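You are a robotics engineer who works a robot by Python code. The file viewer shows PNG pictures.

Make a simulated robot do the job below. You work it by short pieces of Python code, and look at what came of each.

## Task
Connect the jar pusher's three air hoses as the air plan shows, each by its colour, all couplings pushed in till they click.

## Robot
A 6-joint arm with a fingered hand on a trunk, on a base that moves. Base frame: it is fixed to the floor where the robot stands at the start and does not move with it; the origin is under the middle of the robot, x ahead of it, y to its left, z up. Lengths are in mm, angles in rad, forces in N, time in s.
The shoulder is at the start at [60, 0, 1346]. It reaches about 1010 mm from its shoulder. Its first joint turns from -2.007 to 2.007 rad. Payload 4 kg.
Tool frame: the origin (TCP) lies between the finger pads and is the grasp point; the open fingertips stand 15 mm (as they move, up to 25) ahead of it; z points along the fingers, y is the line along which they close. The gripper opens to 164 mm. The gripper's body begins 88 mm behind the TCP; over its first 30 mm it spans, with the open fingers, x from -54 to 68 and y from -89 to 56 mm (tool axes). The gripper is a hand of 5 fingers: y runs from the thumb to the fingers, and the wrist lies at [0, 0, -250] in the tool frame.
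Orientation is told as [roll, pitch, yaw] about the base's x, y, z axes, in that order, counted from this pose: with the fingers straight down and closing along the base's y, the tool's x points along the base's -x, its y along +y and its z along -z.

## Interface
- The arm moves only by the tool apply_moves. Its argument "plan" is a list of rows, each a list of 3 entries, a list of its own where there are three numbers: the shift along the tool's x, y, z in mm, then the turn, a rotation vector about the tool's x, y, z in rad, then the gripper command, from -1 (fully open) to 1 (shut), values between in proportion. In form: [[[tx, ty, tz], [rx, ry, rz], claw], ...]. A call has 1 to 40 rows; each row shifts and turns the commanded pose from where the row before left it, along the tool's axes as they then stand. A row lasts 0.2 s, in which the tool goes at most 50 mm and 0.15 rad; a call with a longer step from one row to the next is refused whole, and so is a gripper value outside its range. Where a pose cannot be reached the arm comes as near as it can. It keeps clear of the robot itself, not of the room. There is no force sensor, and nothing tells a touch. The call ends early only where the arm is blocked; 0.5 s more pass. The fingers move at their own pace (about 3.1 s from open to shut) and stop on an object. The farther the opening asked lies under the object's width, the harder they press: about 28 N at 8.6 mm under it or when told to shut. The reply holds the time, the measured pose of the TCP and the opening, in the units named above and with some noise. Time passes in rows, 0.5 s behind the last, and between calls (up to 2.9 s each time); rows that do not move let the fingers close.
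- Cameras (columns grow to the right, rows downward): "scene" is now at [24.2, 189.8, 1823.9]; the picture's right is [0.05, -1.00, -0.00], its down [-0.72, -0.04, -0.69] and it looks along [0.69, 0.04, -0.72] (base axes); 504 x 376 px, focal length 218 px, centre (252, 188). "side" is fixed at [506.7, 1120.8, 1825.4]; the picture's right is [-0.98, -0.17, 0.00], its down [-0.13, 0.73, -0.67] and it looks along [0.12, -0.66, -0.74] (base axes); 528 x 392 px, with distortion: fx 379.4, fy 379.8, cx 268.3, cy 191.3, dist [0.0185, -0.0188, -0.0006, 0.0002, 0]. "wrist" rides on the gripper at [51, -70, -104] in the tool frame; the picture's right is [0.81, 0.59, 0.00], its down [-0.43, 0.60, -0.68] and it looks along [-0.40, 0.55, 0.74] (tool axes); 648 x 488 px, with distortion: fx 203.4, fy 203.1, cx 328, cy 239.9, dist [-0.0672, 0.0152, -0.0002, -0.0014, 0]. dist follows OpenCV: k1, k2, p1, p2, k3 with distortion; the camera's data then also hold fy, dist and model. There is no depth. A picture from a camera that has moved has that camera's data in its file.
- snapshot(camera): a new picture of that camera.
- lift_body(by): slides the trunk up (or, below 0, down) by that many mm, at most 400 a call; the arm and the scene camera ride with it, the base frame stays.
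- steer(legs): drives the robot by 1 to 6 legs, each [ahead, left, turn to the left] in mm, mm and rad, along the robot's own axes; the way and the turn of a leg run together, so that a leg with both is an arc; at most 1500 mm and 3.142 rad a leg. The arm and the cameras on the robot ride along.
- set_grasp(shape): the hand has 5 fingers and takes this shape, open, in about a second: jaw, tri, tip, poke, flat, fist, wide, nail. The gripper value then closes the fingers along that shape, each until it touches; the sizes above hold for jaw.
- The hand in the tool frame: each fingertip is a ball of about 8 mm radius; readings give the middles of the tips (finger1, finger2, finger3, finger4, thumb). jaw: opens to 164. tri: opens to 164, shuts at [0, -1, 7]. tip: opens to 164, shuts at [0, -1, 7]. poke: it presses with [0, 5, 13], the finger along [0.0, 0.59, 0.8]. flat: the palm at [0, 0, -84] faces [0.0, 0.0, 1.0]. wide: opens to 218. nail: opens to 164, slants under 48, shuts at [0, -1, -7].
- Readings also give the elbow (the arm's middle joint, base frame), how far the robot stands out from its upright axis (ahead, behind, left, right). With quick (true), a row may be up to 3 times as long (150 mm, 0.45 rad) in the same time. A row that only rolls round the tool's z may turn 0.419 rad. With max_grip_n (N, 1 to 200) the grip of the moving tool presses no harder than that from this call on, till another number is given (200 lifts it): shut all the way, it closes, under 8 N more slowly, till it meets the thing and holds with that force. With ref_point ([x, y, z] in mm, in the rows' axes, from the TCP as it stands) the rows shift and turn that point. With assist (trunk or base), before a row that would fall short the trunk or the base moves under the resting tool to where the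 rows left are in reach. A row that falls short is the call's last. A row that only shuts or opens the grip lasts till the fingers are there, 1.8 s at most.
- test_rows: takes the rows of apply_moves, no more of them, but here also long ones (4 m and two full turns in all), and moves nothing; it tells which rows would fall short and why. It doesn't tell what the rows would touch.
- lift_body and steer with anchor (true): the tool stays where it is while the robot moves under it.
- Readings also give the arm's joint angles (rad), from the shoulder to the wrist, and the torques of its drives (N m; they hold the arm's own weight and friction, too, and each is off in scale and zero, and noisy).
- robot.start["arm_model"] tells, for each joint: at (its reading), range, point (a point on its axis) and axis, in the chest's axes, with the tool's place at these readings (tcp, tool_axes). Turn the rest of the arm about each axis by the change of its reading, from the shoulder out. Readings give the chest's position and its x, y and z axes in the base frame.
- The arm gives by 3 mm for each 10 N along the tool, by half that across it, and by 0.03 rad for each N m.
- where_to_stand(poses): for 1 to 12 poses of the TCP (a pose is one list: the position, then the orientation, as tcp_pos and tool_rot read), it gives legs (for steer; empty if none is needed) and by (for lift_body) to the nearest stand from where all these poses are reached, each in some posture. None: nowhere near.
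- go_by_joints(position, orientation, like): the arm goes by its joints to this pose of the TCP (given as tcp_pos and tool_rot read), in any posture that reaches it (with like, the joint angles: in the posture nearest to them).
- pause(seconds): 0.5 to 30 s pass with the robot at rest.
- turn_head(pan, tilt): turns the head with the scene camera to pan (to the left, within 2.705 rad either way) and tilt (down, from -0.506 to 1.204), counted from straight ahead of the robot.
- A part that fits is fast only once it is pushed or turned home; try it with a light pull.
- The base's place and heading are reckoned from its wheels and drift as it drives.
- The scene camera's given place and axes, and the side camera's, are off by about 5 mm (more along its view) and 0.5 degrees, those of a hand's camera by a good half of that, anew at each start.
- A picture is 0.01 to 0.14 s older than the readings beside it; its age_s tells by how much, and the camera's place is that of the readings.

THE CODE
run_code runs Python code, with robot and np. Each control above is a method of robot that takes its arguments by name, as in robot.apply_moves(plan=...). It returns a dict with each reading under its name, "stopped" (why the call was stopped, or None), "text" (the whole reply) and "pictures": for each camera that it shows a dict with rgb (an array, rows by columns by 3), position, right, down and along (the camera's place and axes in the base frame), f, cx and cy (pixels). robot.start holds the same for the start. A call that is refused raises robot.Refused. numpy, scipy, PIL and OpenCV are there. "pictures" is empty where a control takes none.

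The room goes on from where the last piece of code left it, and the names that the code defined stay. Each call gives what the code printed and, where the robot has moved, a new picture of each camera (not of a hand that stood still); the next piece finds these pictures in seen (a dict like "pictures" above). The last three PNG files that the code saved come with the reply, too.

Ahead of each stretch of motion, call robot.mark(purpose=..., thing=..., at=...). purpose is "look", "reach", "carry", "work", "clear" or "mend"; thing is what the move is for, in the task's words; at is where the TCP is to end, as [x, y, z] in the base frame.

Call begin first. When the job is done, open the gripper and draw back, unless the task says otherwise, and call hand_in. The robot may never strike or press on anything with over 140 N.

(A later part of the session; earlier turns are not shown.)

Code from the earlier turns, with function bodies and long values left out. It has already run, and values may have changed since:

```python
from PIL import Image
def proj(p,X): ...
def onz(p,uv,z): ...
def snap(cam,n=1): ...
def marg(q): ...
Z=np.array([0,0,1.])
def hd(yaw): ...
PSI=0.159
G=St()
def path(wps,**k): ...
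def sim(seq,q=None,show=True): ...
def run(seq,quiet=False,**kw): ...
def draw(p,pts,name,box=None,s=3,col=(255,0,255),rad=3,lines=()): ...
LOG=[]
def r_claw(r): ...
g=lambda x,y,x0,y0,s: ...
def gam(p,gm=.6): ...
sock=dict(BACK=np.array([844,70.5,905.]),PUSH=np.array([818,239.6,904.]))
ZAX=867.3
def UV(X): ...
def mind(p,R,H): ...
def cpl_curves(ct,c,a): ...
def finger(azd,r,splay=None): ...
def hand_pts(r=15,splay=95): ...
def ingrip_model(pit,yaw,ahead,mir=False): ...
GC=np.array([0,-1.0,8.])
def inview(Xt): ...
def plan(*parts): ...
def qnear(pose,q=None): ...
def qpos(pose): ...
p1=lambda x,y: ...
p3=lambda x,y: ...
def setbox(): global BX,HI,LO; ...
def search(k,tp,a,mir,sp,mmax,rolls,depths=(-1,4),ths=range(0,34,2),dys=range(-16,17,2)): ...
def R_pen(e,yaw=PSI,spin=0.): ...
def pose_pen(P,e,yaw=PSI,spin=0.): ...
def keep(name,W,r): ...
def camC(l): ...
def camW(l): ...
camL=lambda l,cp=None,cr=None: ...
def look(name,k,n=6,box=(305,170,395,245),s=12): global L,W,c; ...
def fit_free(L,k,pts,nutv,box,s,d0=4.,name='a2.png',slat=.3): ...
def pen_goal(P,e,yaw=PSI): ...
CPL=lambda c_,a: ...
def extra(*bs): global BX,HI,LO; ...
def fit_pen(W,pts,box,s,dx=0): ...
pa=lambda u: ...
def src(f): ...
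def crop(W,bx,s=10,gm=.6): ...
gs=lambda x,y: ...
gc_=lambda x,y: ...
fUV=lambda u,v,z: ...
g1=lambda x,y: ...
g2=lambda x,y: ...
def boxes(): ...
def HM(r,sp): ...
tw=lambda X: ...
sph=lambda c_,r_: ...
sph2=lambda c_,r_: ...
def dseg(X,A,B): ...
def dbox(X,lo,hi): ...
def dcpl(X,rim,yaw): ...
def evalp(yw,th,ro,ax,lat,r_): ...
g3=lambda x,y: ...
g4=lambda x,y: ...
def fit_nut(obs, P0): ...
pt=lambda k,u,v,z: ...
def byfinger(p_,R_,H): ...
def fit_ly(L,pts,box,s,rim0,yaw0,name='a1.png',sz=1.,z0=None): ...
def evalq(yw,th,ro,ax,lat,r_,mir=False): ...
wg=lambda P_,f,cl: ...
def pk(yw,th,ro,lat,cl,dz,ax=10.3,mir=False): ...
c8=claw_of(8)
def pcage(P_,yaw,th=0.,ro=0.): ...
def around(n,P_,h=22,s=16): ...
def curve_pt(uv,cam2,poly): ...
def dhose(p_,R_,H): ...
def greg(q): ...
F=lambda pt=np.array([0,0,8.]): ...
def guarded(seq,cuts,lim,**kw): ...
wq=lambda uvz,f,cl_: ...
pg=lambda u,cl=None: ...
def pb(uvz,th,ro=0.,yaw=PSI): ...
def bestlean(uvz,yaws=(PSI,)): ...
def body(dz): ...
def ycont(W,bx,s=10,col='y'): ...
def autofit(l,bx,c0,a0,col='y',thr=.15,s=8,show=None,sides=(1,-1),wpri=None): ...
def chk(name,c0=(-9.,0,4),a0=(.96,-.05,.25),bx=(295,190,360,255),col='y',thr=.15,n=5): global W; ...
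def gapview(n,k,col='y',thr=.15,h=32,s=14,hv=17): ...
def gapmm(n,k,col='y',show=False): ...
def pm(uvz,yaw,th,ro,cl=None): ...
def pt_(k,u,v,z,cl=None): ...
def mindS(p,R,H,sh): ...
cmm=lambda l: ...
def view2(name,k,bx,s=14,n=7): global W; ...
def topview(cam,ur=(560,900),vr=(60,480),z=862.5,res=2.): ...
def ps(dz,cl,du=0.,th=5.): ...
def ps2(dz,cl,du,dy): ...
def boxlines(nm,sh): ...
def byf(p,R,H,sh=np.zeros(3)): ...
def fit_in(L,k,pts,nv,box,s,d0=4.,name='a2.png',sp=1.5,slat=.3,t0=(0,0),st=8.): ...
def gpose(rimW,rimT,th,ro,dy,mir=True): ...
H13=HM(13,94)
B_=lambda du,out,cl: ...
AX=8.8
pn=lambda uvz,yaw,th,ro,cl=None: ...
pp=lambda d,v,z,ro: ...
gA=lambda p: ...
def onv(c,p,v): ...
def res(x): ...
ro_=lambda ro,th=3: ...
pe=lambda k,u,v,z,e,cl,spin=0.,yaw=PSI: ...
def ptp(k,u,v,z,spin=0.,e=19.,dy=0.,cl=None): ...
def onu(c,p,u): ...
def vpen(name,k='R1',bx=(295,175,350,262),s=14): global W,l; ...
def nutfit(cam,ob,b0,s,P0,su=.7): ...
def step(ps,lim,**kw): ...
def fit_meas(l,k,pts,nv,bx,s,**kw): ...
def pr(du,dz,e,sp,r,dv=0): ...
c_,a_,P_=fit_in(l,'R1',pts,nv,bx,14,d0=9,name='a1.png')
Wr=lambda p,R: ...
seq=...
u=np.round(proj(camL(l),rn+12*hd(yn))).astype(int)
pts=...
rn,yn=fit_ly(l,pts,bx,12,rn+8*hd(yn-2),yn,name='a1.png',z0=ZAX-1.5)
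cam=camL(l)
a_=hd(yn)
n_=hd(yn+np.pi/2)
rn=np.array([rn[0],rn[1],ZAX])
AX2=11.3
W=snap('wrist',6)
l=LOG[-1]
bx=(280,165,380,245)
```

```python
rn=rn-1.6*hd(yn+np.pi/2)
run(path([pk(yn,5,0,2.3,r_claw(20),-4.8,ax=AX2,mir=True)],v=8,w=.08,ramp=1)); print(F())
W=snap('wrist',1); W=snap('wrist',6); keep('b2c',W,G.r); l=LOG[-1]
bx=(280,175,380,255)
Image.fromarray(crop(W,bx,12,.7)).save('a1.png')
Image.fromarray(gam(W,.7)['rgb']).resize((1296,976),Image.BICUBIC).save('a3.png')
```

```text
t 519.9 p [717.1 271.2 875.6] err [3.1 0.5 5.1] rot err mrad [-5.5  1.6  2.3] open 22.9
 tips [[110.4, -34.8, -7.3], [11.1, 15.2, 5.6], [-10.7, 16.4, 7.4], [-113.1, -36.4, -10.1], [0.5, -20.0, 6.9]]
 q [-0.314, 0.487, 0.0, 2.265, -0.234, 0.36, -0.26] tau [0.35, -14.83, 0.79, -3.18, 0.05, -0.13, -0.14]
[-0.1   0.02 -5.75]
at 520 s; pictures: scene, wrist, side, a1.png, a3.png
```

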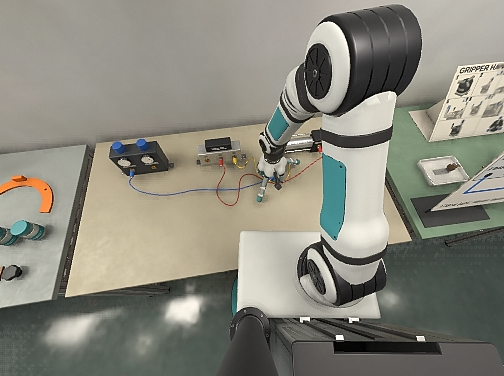

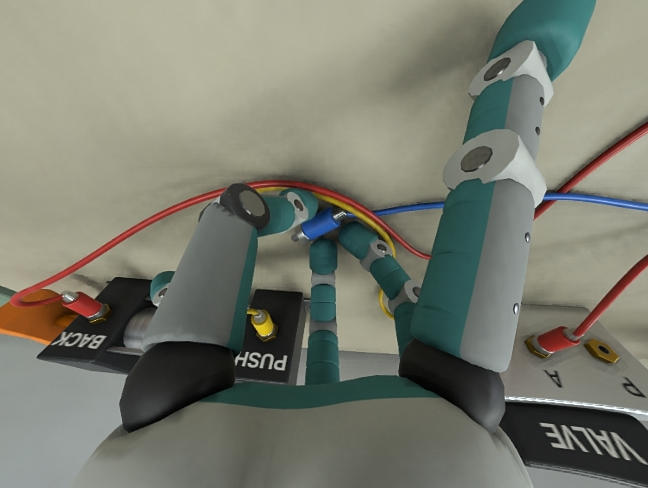

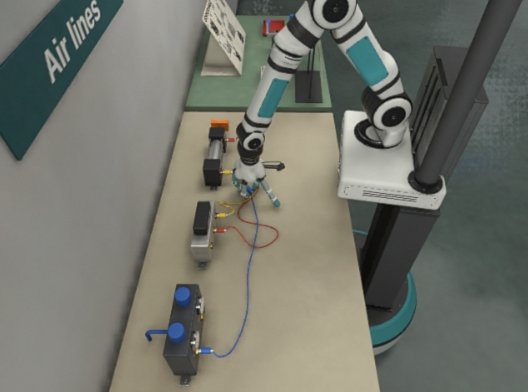

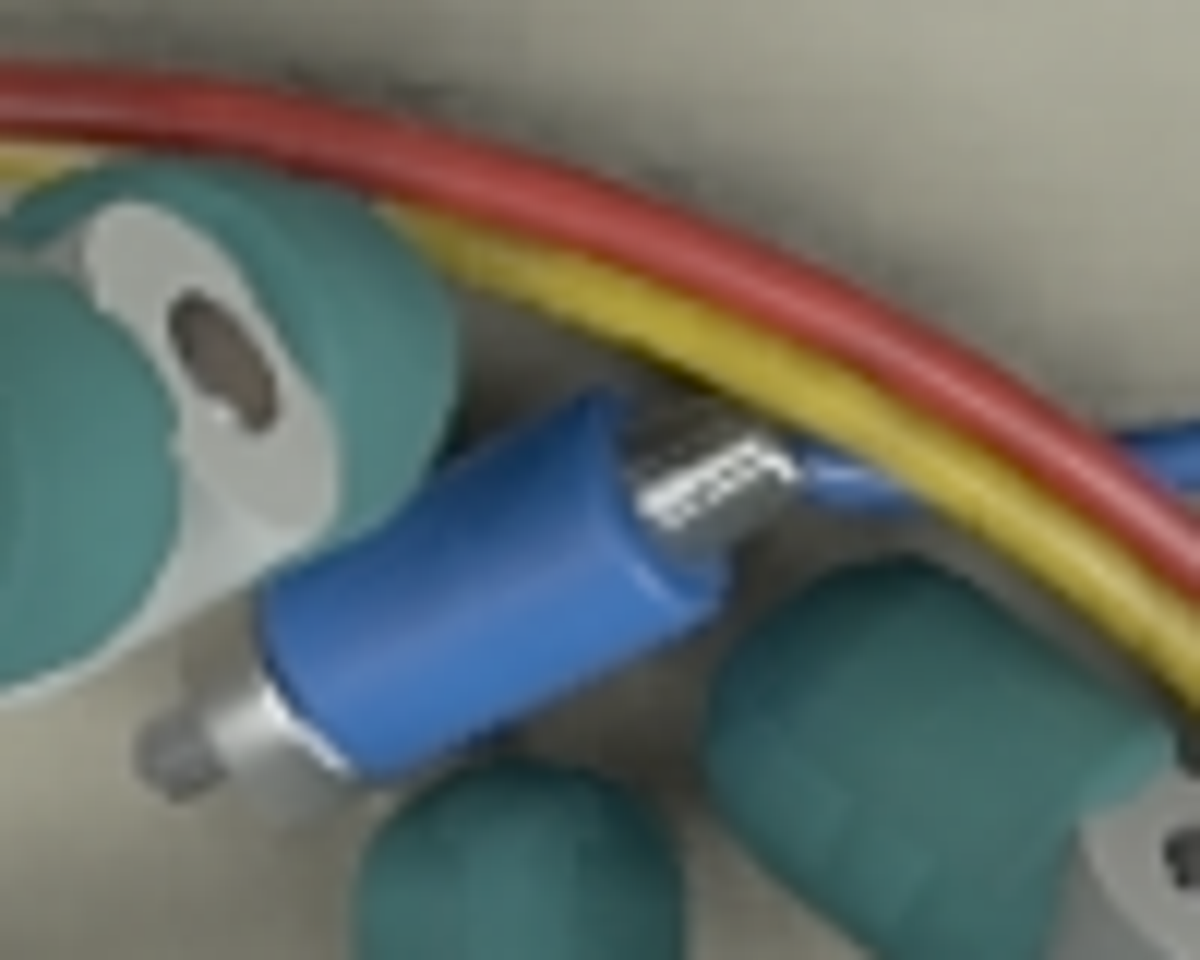

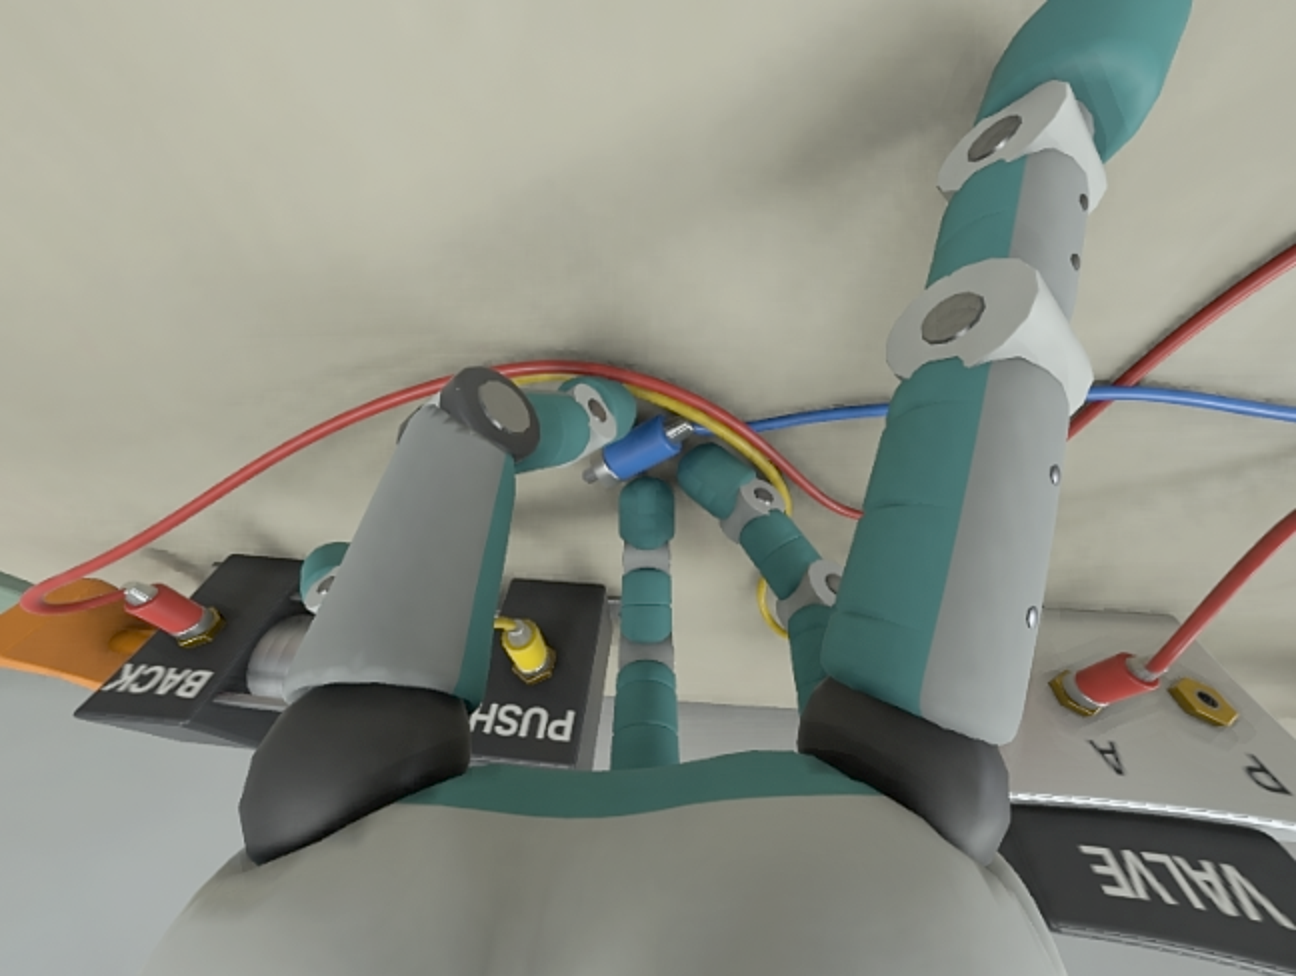

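```python
sq=[pk(yn,5,0,lat,c,dz,ax=AX2-.5,mir=True) for c,dz,lat in [(r_claw(17.5),-5.8,1.9),(r_claw(15),-6.9,1.5),(c8,-7.6,1.3),(c8,-7.6,1.3),(c8,-7.6,1.3)]]
run(sq,max_grip_n=10); print(F())
robot.mark(purpose='carry',thing='free coupling of the blue hose, out to a free spot',at=[float(x) for x in fUV(685,440,875)])
run([pk(yn,5,0,1.3,c8,dz,ax=AX2-.5,mir=True) for dz in (-3,3,9,14)]); print(F())
c_,a_,wd,f,im1=chk('b2d',c0=(10.,0,8),a0=(-1,0,.05),col='b',thr=.1,bx=(290,190,360,255))
Image.fromarray(im1).save('a1.png'); Image.fromarray(gam(W,.7)['rgb']).resize((1296,976),Image.BICUBIC).save('a3.png')
```

```text
t 521.6 p [715.8 272.1 875. ] err [2.8 1.7 7.3] rot err mrad [-2.6 -1.2  1.6] open 15.7
 tips [[101.3, -33.0, -2.9], [7.3, 10.8, 4.6], [-7.4, 12.3, 6.1], [-102.2, -33.1, -2.1], [-0.1, -12.2, 4.6]]
 q [-0.314, 0.489, 0.0, 2.267, -0.237, 0.353, -0.257] tau [0.9, -13.84, 1.14, -2.14, -0.03, 0.14, -0.21]
[-0.68 -1.36 -7.91]
t 523.5 p [713.  270.5 894.1] err [0.  0.1 4.8] rot err mrad [-6.2  2.3  1.2] open 13.7
 tips [[89.7, -28.5, 5.3], [7.0, 11.1, 5.3], [-7.6, 11.0, 6.4], [-90.7, -29.7, 4.6], [1.0, -14.1, 6.0]]
 q [-0.316, 0.433, 0.0, 2.283, -0.216, 0.396, -0.278] tau [0.14, -17.38, 1.09, -3.77, -0.14, -0.25, -0.19]
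[-0.04 -0.23  0.16]
b2d rim [12.75 -3.49  3.73] pitch 4.1 yaw -1.6 world [-47.21   1.02] F [-0.04 -0.23  0.16] open 13.7
at 524 s; pictures: scene, wrist, side, a1.png, a3.png
```

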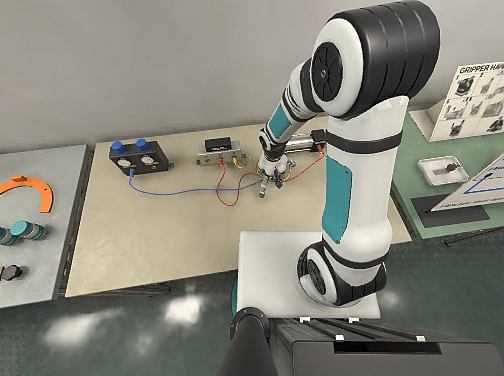

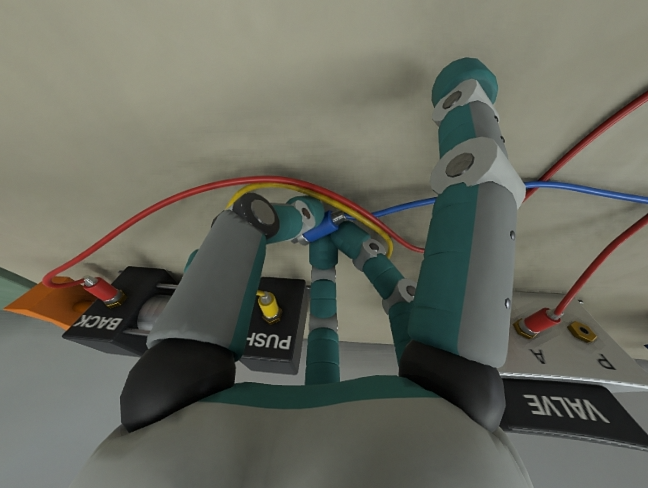

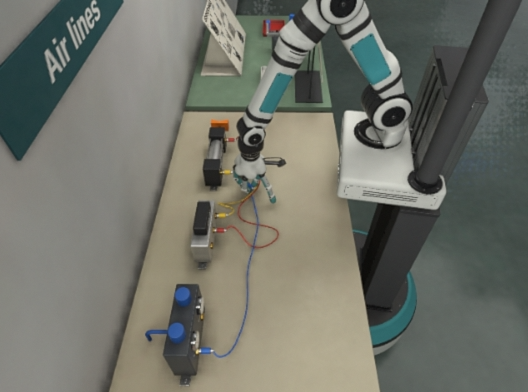

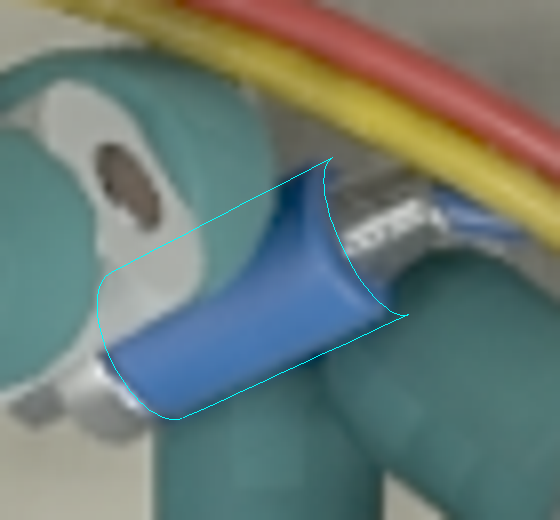

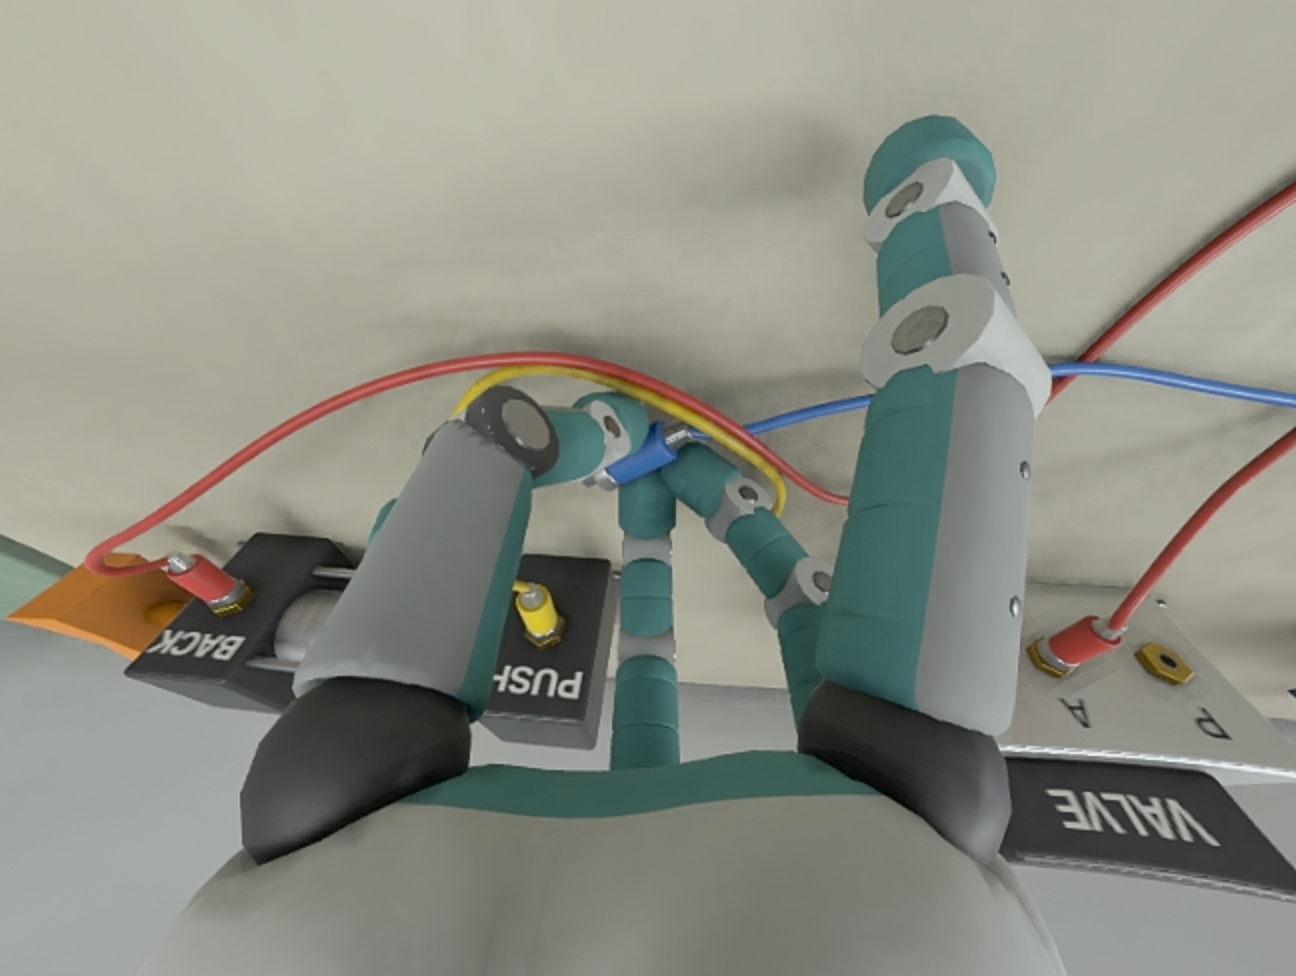

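```python
g0=UV(G.pc+G.Rc@GC); print(g0)
seq=path([pm((g0[0]+1,g0[1]+3,900),yn,9,0),pm((g0[0]+2,g0[1]+14,930),yn+.05,18,0),pm((g0[0],g0[1]+30,952),yn+.15,24,0)],v=13,w=.07,ramp=2)
Q=sim(seq); print([(int(mind(p,R,H13)[0]),mind(p,R,H13)[1]) for p,R,c in seq])
run(seq); print(F())
W=snap('wrist',1); W=snap('wrist',4); keep('b2e',W,G.r); l=LOG[-1]
Image.fromarray(gam(W,.7)['rgb']).resize((1296,976),Image.BICUBIC).save('a3.png')
Sd=snap('side',5); Image.fromarray(crop(Sd,(200,130,300,255),11,.7)).save('a1.png')
```

```text
[746.37 152.91 881.3 ]
rows 9 end q [-0.58  0.24  2.4  -0.88  0.51  0.42] min margins [1.37 0.56 0.17 1.98 0.9  2.58] max step [0.05 0.03 0.02 0.12 0.02 0.13]
[(9, 'f1/table'), (15, 'f1/table'), (21, 'f1/table'), (28, 'f1/table'), (33, 'f1/table'), (38, 'f1/table'), (44, 'f1/table'), (47, 'f1/table'), (49, 'f1/table')]
t 525.7 p [706.6 302.3 964. ] err [0.6 0.8 4.7] rot err mrad [-3.2 -2.8 -0.7] open 14.1
 tips [[89.7, -28.5, 5.3], [8.0, 12.5, 4.7], [-7.6, 11.0, 6.4], [-90.7, -29.7, 4.6], [1.0, -14.1, 6.0]]
 q [-0.586, 0.234, 0.0, 2.391, -0.869, 0.527, 0.414] tau [0.25, -14.47, 0.76, -4.78, -0.2, 0.11, -0.22]
[-1.18  0.41  1.74]
at 527 s; pictures: scene, wrist, side, a3.png, a1.png
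```

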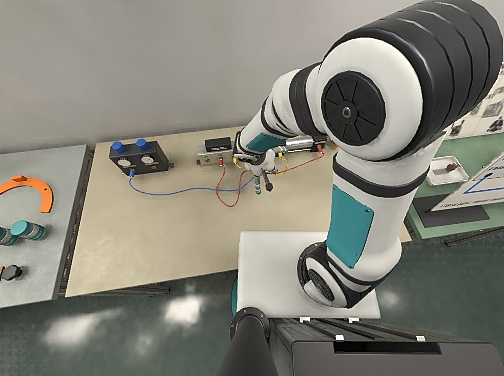

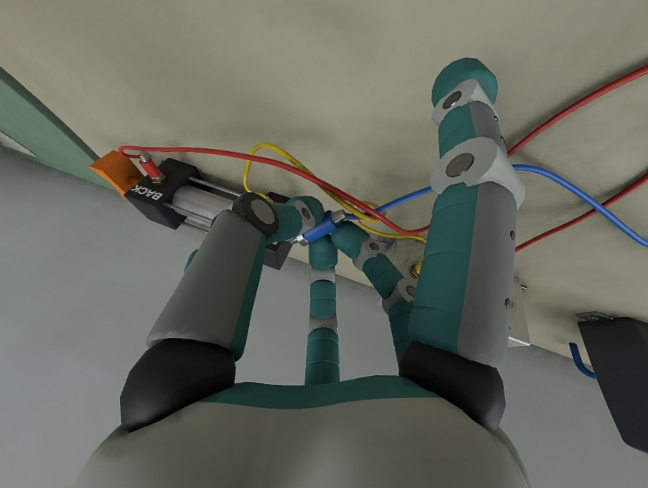

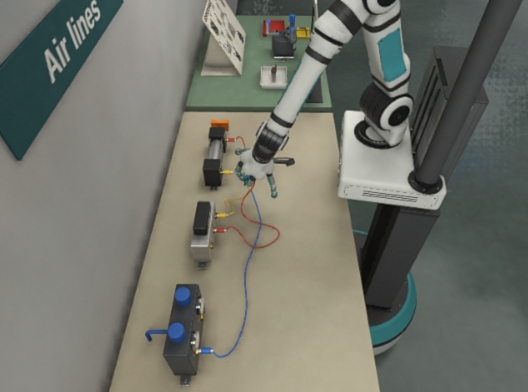

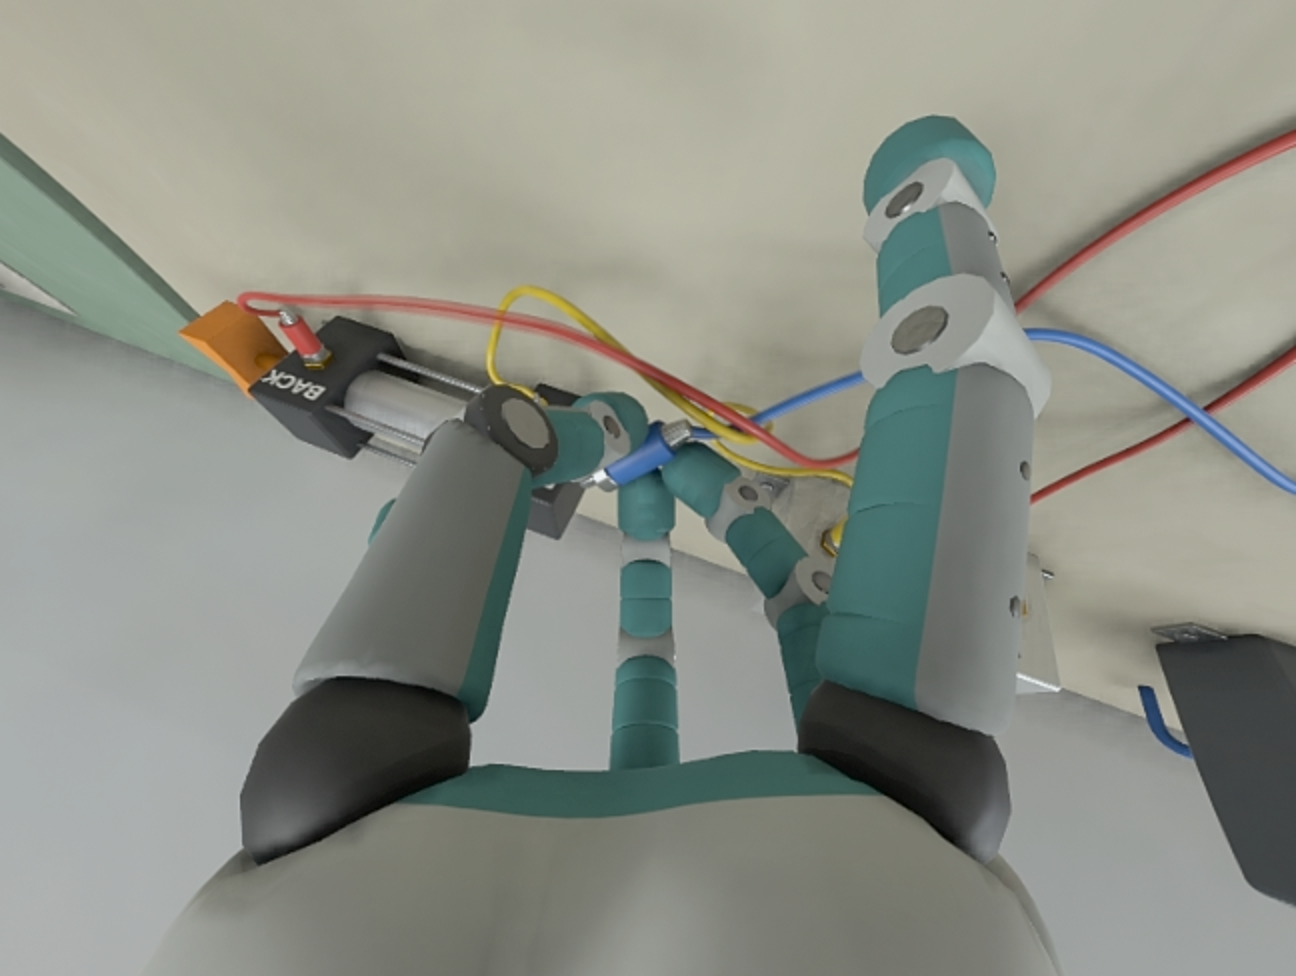

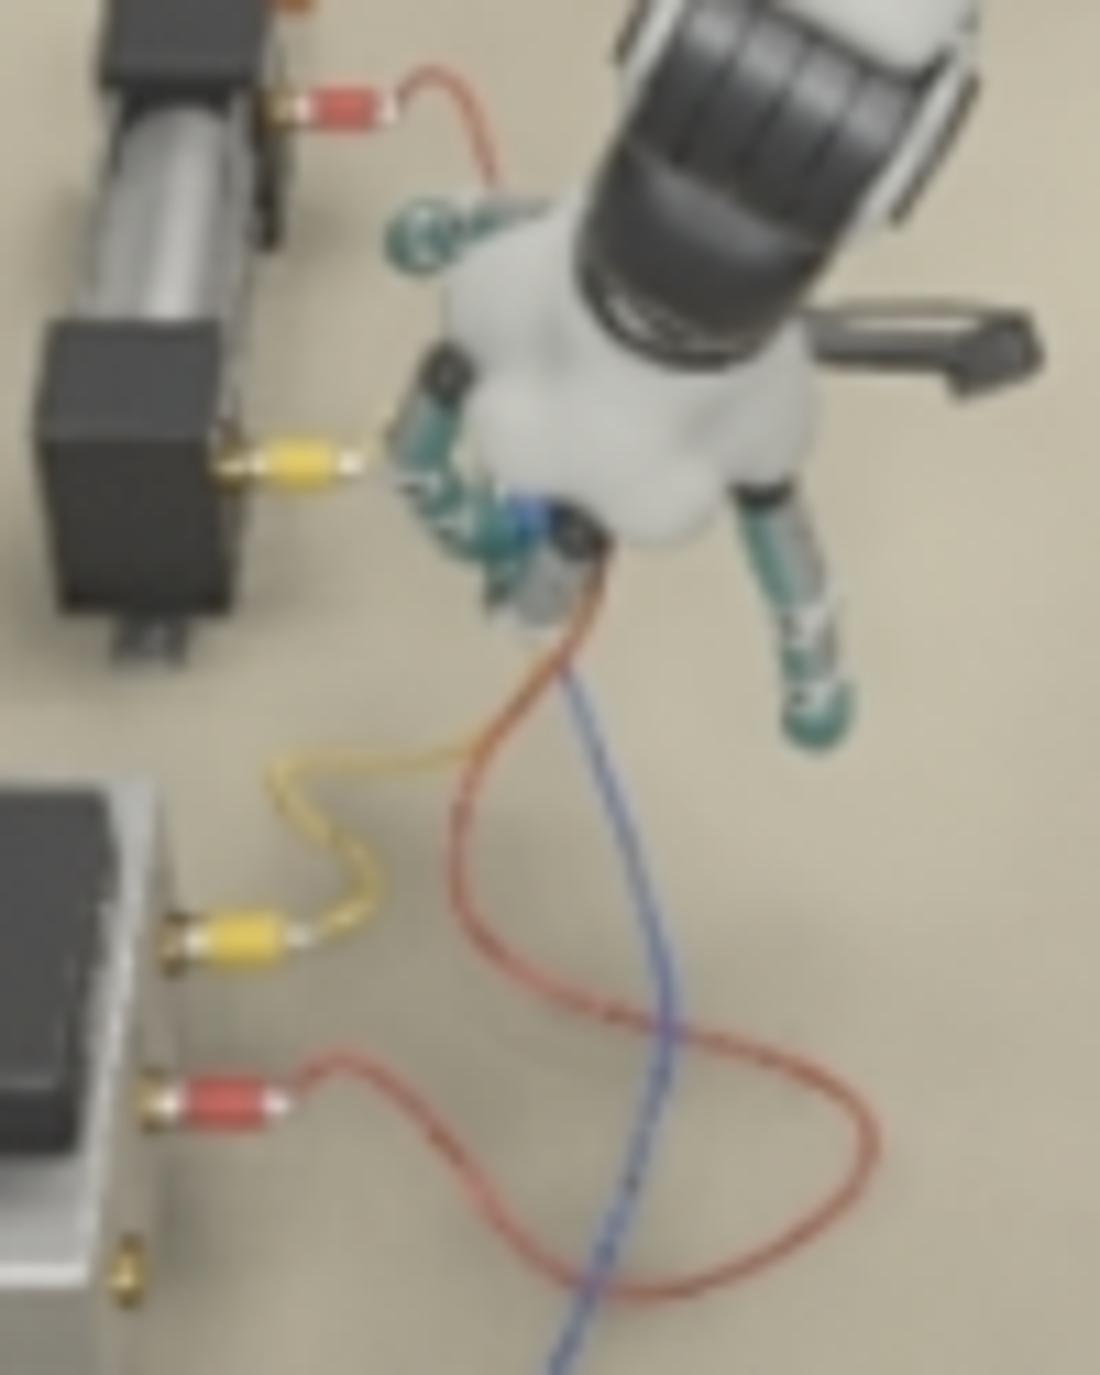

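```python
seq=path([pm((735,225,955),yn+.5,24,0),pm((712,300,950),PSI+.3,18,0),pm((695,350,938),PSI+.9,12,0)],v=17,w=.11,ramp=2)
Q=sim(seq); print([(int(mind(p,R,H13)[0]),mind(p,R,H13)[1]) for p,R,c in seq])
if np.min([marg(q) for q in Q])>.02:
    run(seq); print(F())
    W=snap('wrist',1); W=snap('wrist',4); keep('b2f',W,G.r); l=LOG[-1]
    Image.fromarray(gam(W,.7)['rgb']).resize((1296,976),Image.BICUBIC).save('a3.png')
    Sd=snap('side',5); Image.fromarray(crop(Sd,(190,130,320,285),9,.7)).save('a1.png')
```

```text
rows 18 end q [-0.72  0.26  2.36  0.22  0.33 -2.11] min margins [1.23 0.48 0.08 1.88 0.89 0.89] max step [0.02 0.02 0.02 0.18 0.04 0.28]
[(49, 'f1/table'), (50, 'f1/table'), (51, 'f1/table'), (52, 'f1/table'), (53, 'f1/table'), (54, 'f1/table'), (54, 'f1/table'), (55, 'f1/table'), (55, 'f4/valve'), (52, 'f4/sol'), (46, 'f4/sol'), (48, 'f4/sol'), (51, 'f4/sol'), (56, 'f1/table'), (55, 'f1/table'), (54, 'f1/table'), (53, 'f1/table'), (53, 'f1/table')]
t 530.8 p [630.8 456.6 949. ] err [1.7 1.9 3.2] rot err mrad [-5.2  1.8 -3.2] open 13.7
 tips [[89.7, -28.5, 5.3], [8.3, 10.7, 5.9], [-7.6, 11.0, 6.4], [-90.7, -29.7, 4.6], [1.0, -14.1, 6.0]]
 q [-0.728, 0.255, 0.0, 2.351, 0.192, 0.349, -2.077] tau [-0.27, -14.69, 0.94, -5.44, -0.04, -0.38, -0.17]
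[-0.57  0.06  0.96]
at 535 s; pictures: scene, wrist, side, a3.png, a1.png
```

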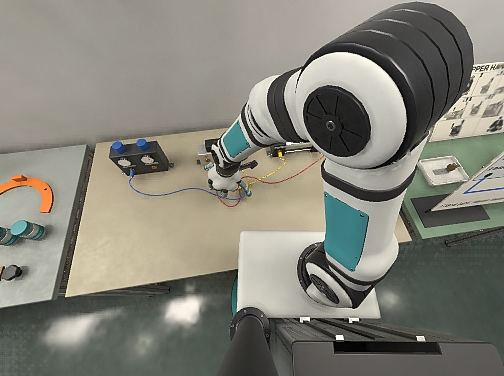

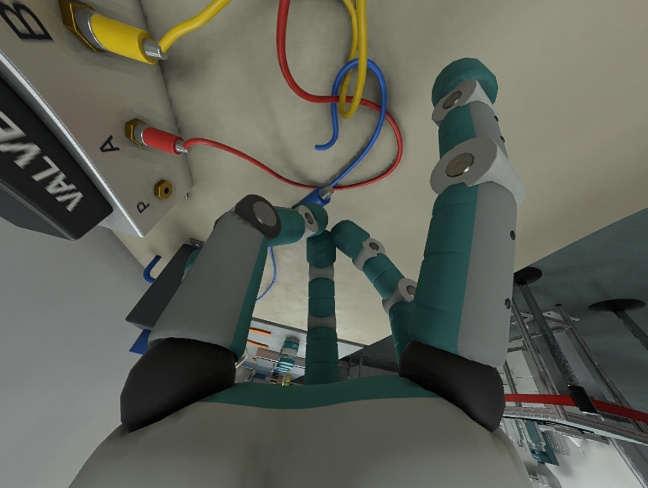

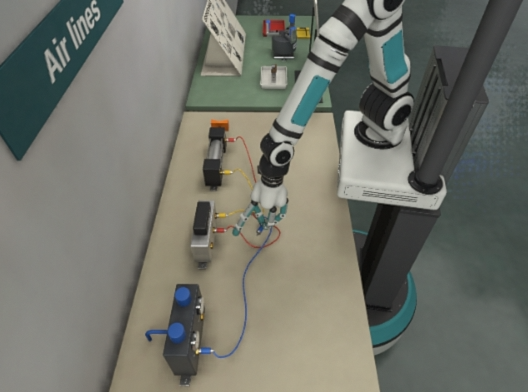

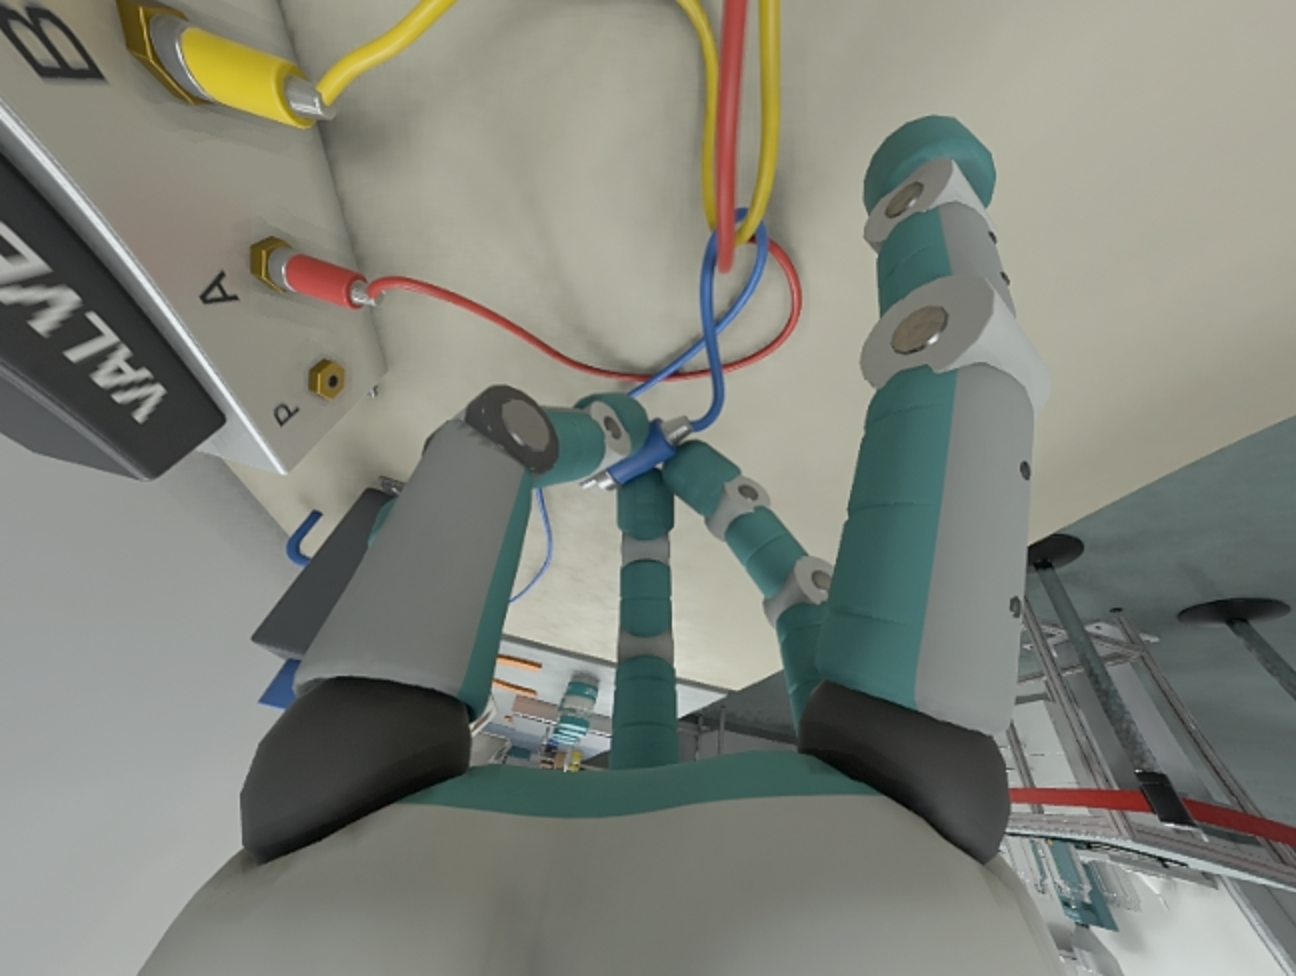

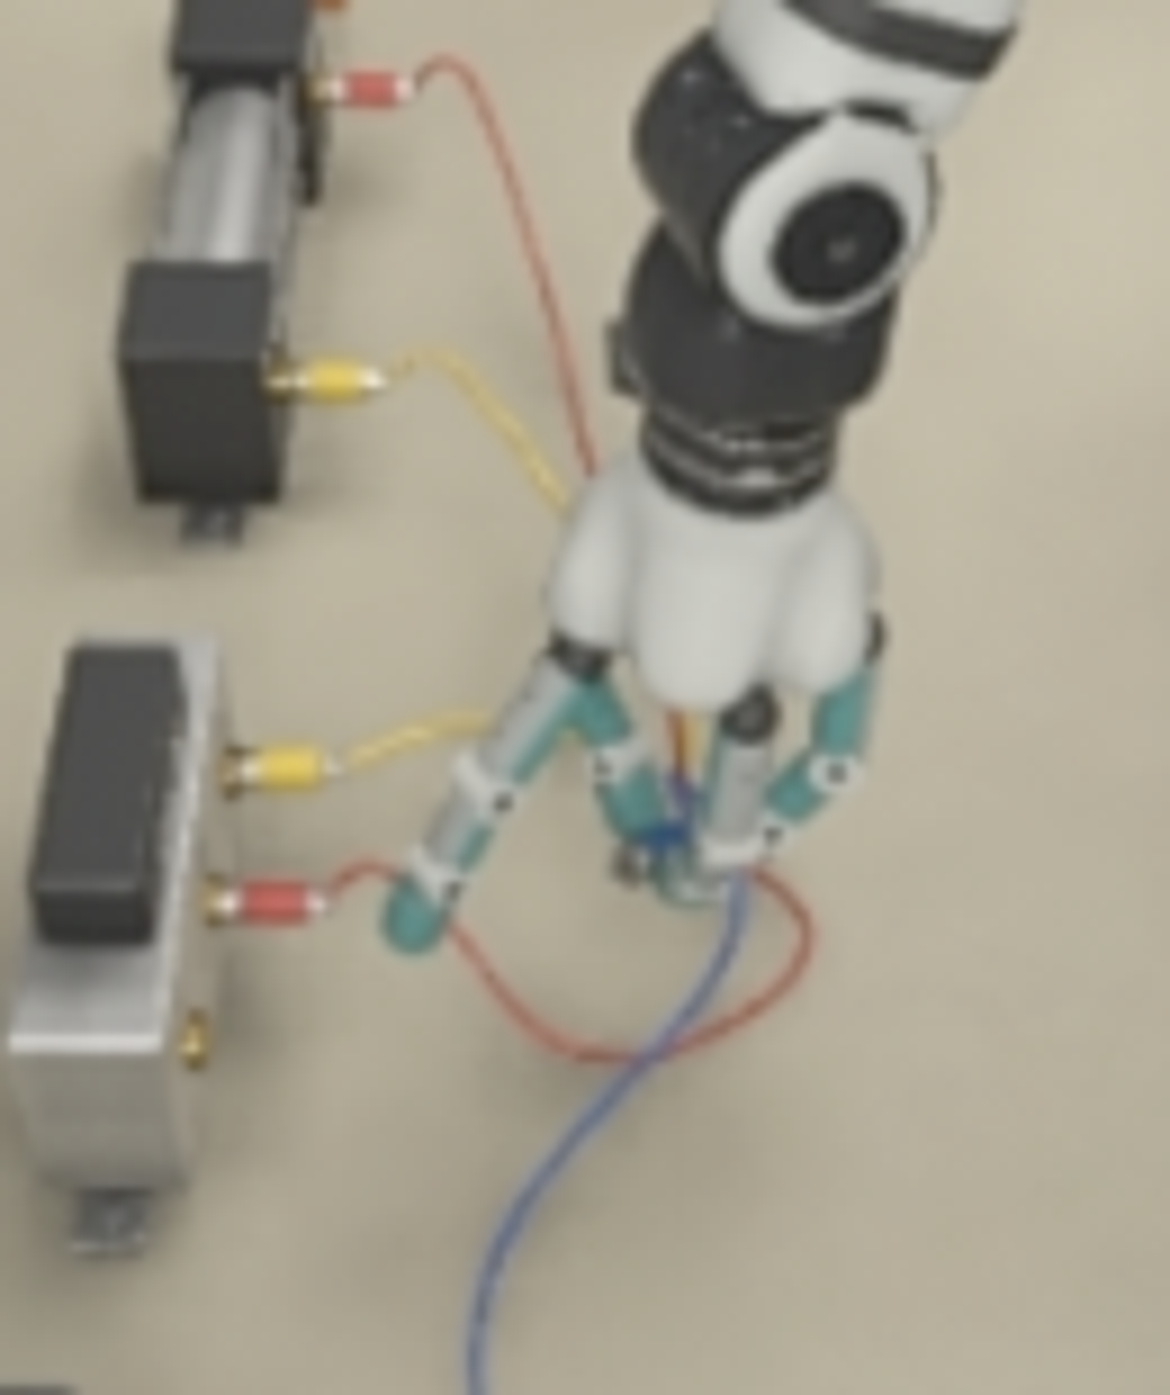

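```python
W=snap('wrist',6); keep('b2g',W,G.r); l=LOG[-1]
Image.fromarray(gam(W,.7)['rgb']).resize((1296,976),Image.BICUBIC).save('a3.png')
Sd=snap('side',6); Image.fromarray(crop(Sd,(190,130,320,285),9,.7)).save('a1.png')
Image.fromarray(crop(W,(260,30,430,240),7,.7)).save('a2.png')
cam=camL(l)
for p in [(313,198),(327,191),(360,160),(384,105),(362,62),(336,85),(318,148),(345,112),(402,145),(340,187),(300,183)]: print(p,UV(onz(cam,p,864)))
```

```text
(313, 198) [708.44 391.09 864.  ]
(327, 191) [696.9  376.98 864.  ]
(360, 160) [678.56 334.96 864.  ]
(384, 105) [678.17 290.37 864.  ]
(362, 62) [701.81 272.51 864.  ]
(336, 85) [714.01 289.38 864.  ]
(318, 148) [715.63 337.13 864.  ]
(345, 112) [702.77 303.54 864.  ]
(402, 145) [652.44 311.35 864.  ]
(340, 187) [686.21 367.61 864.  ]
(300, 183) [724.71 377.85 864.  ]
at 535 s; pictures: a3.png, a1.png, a2.png
```

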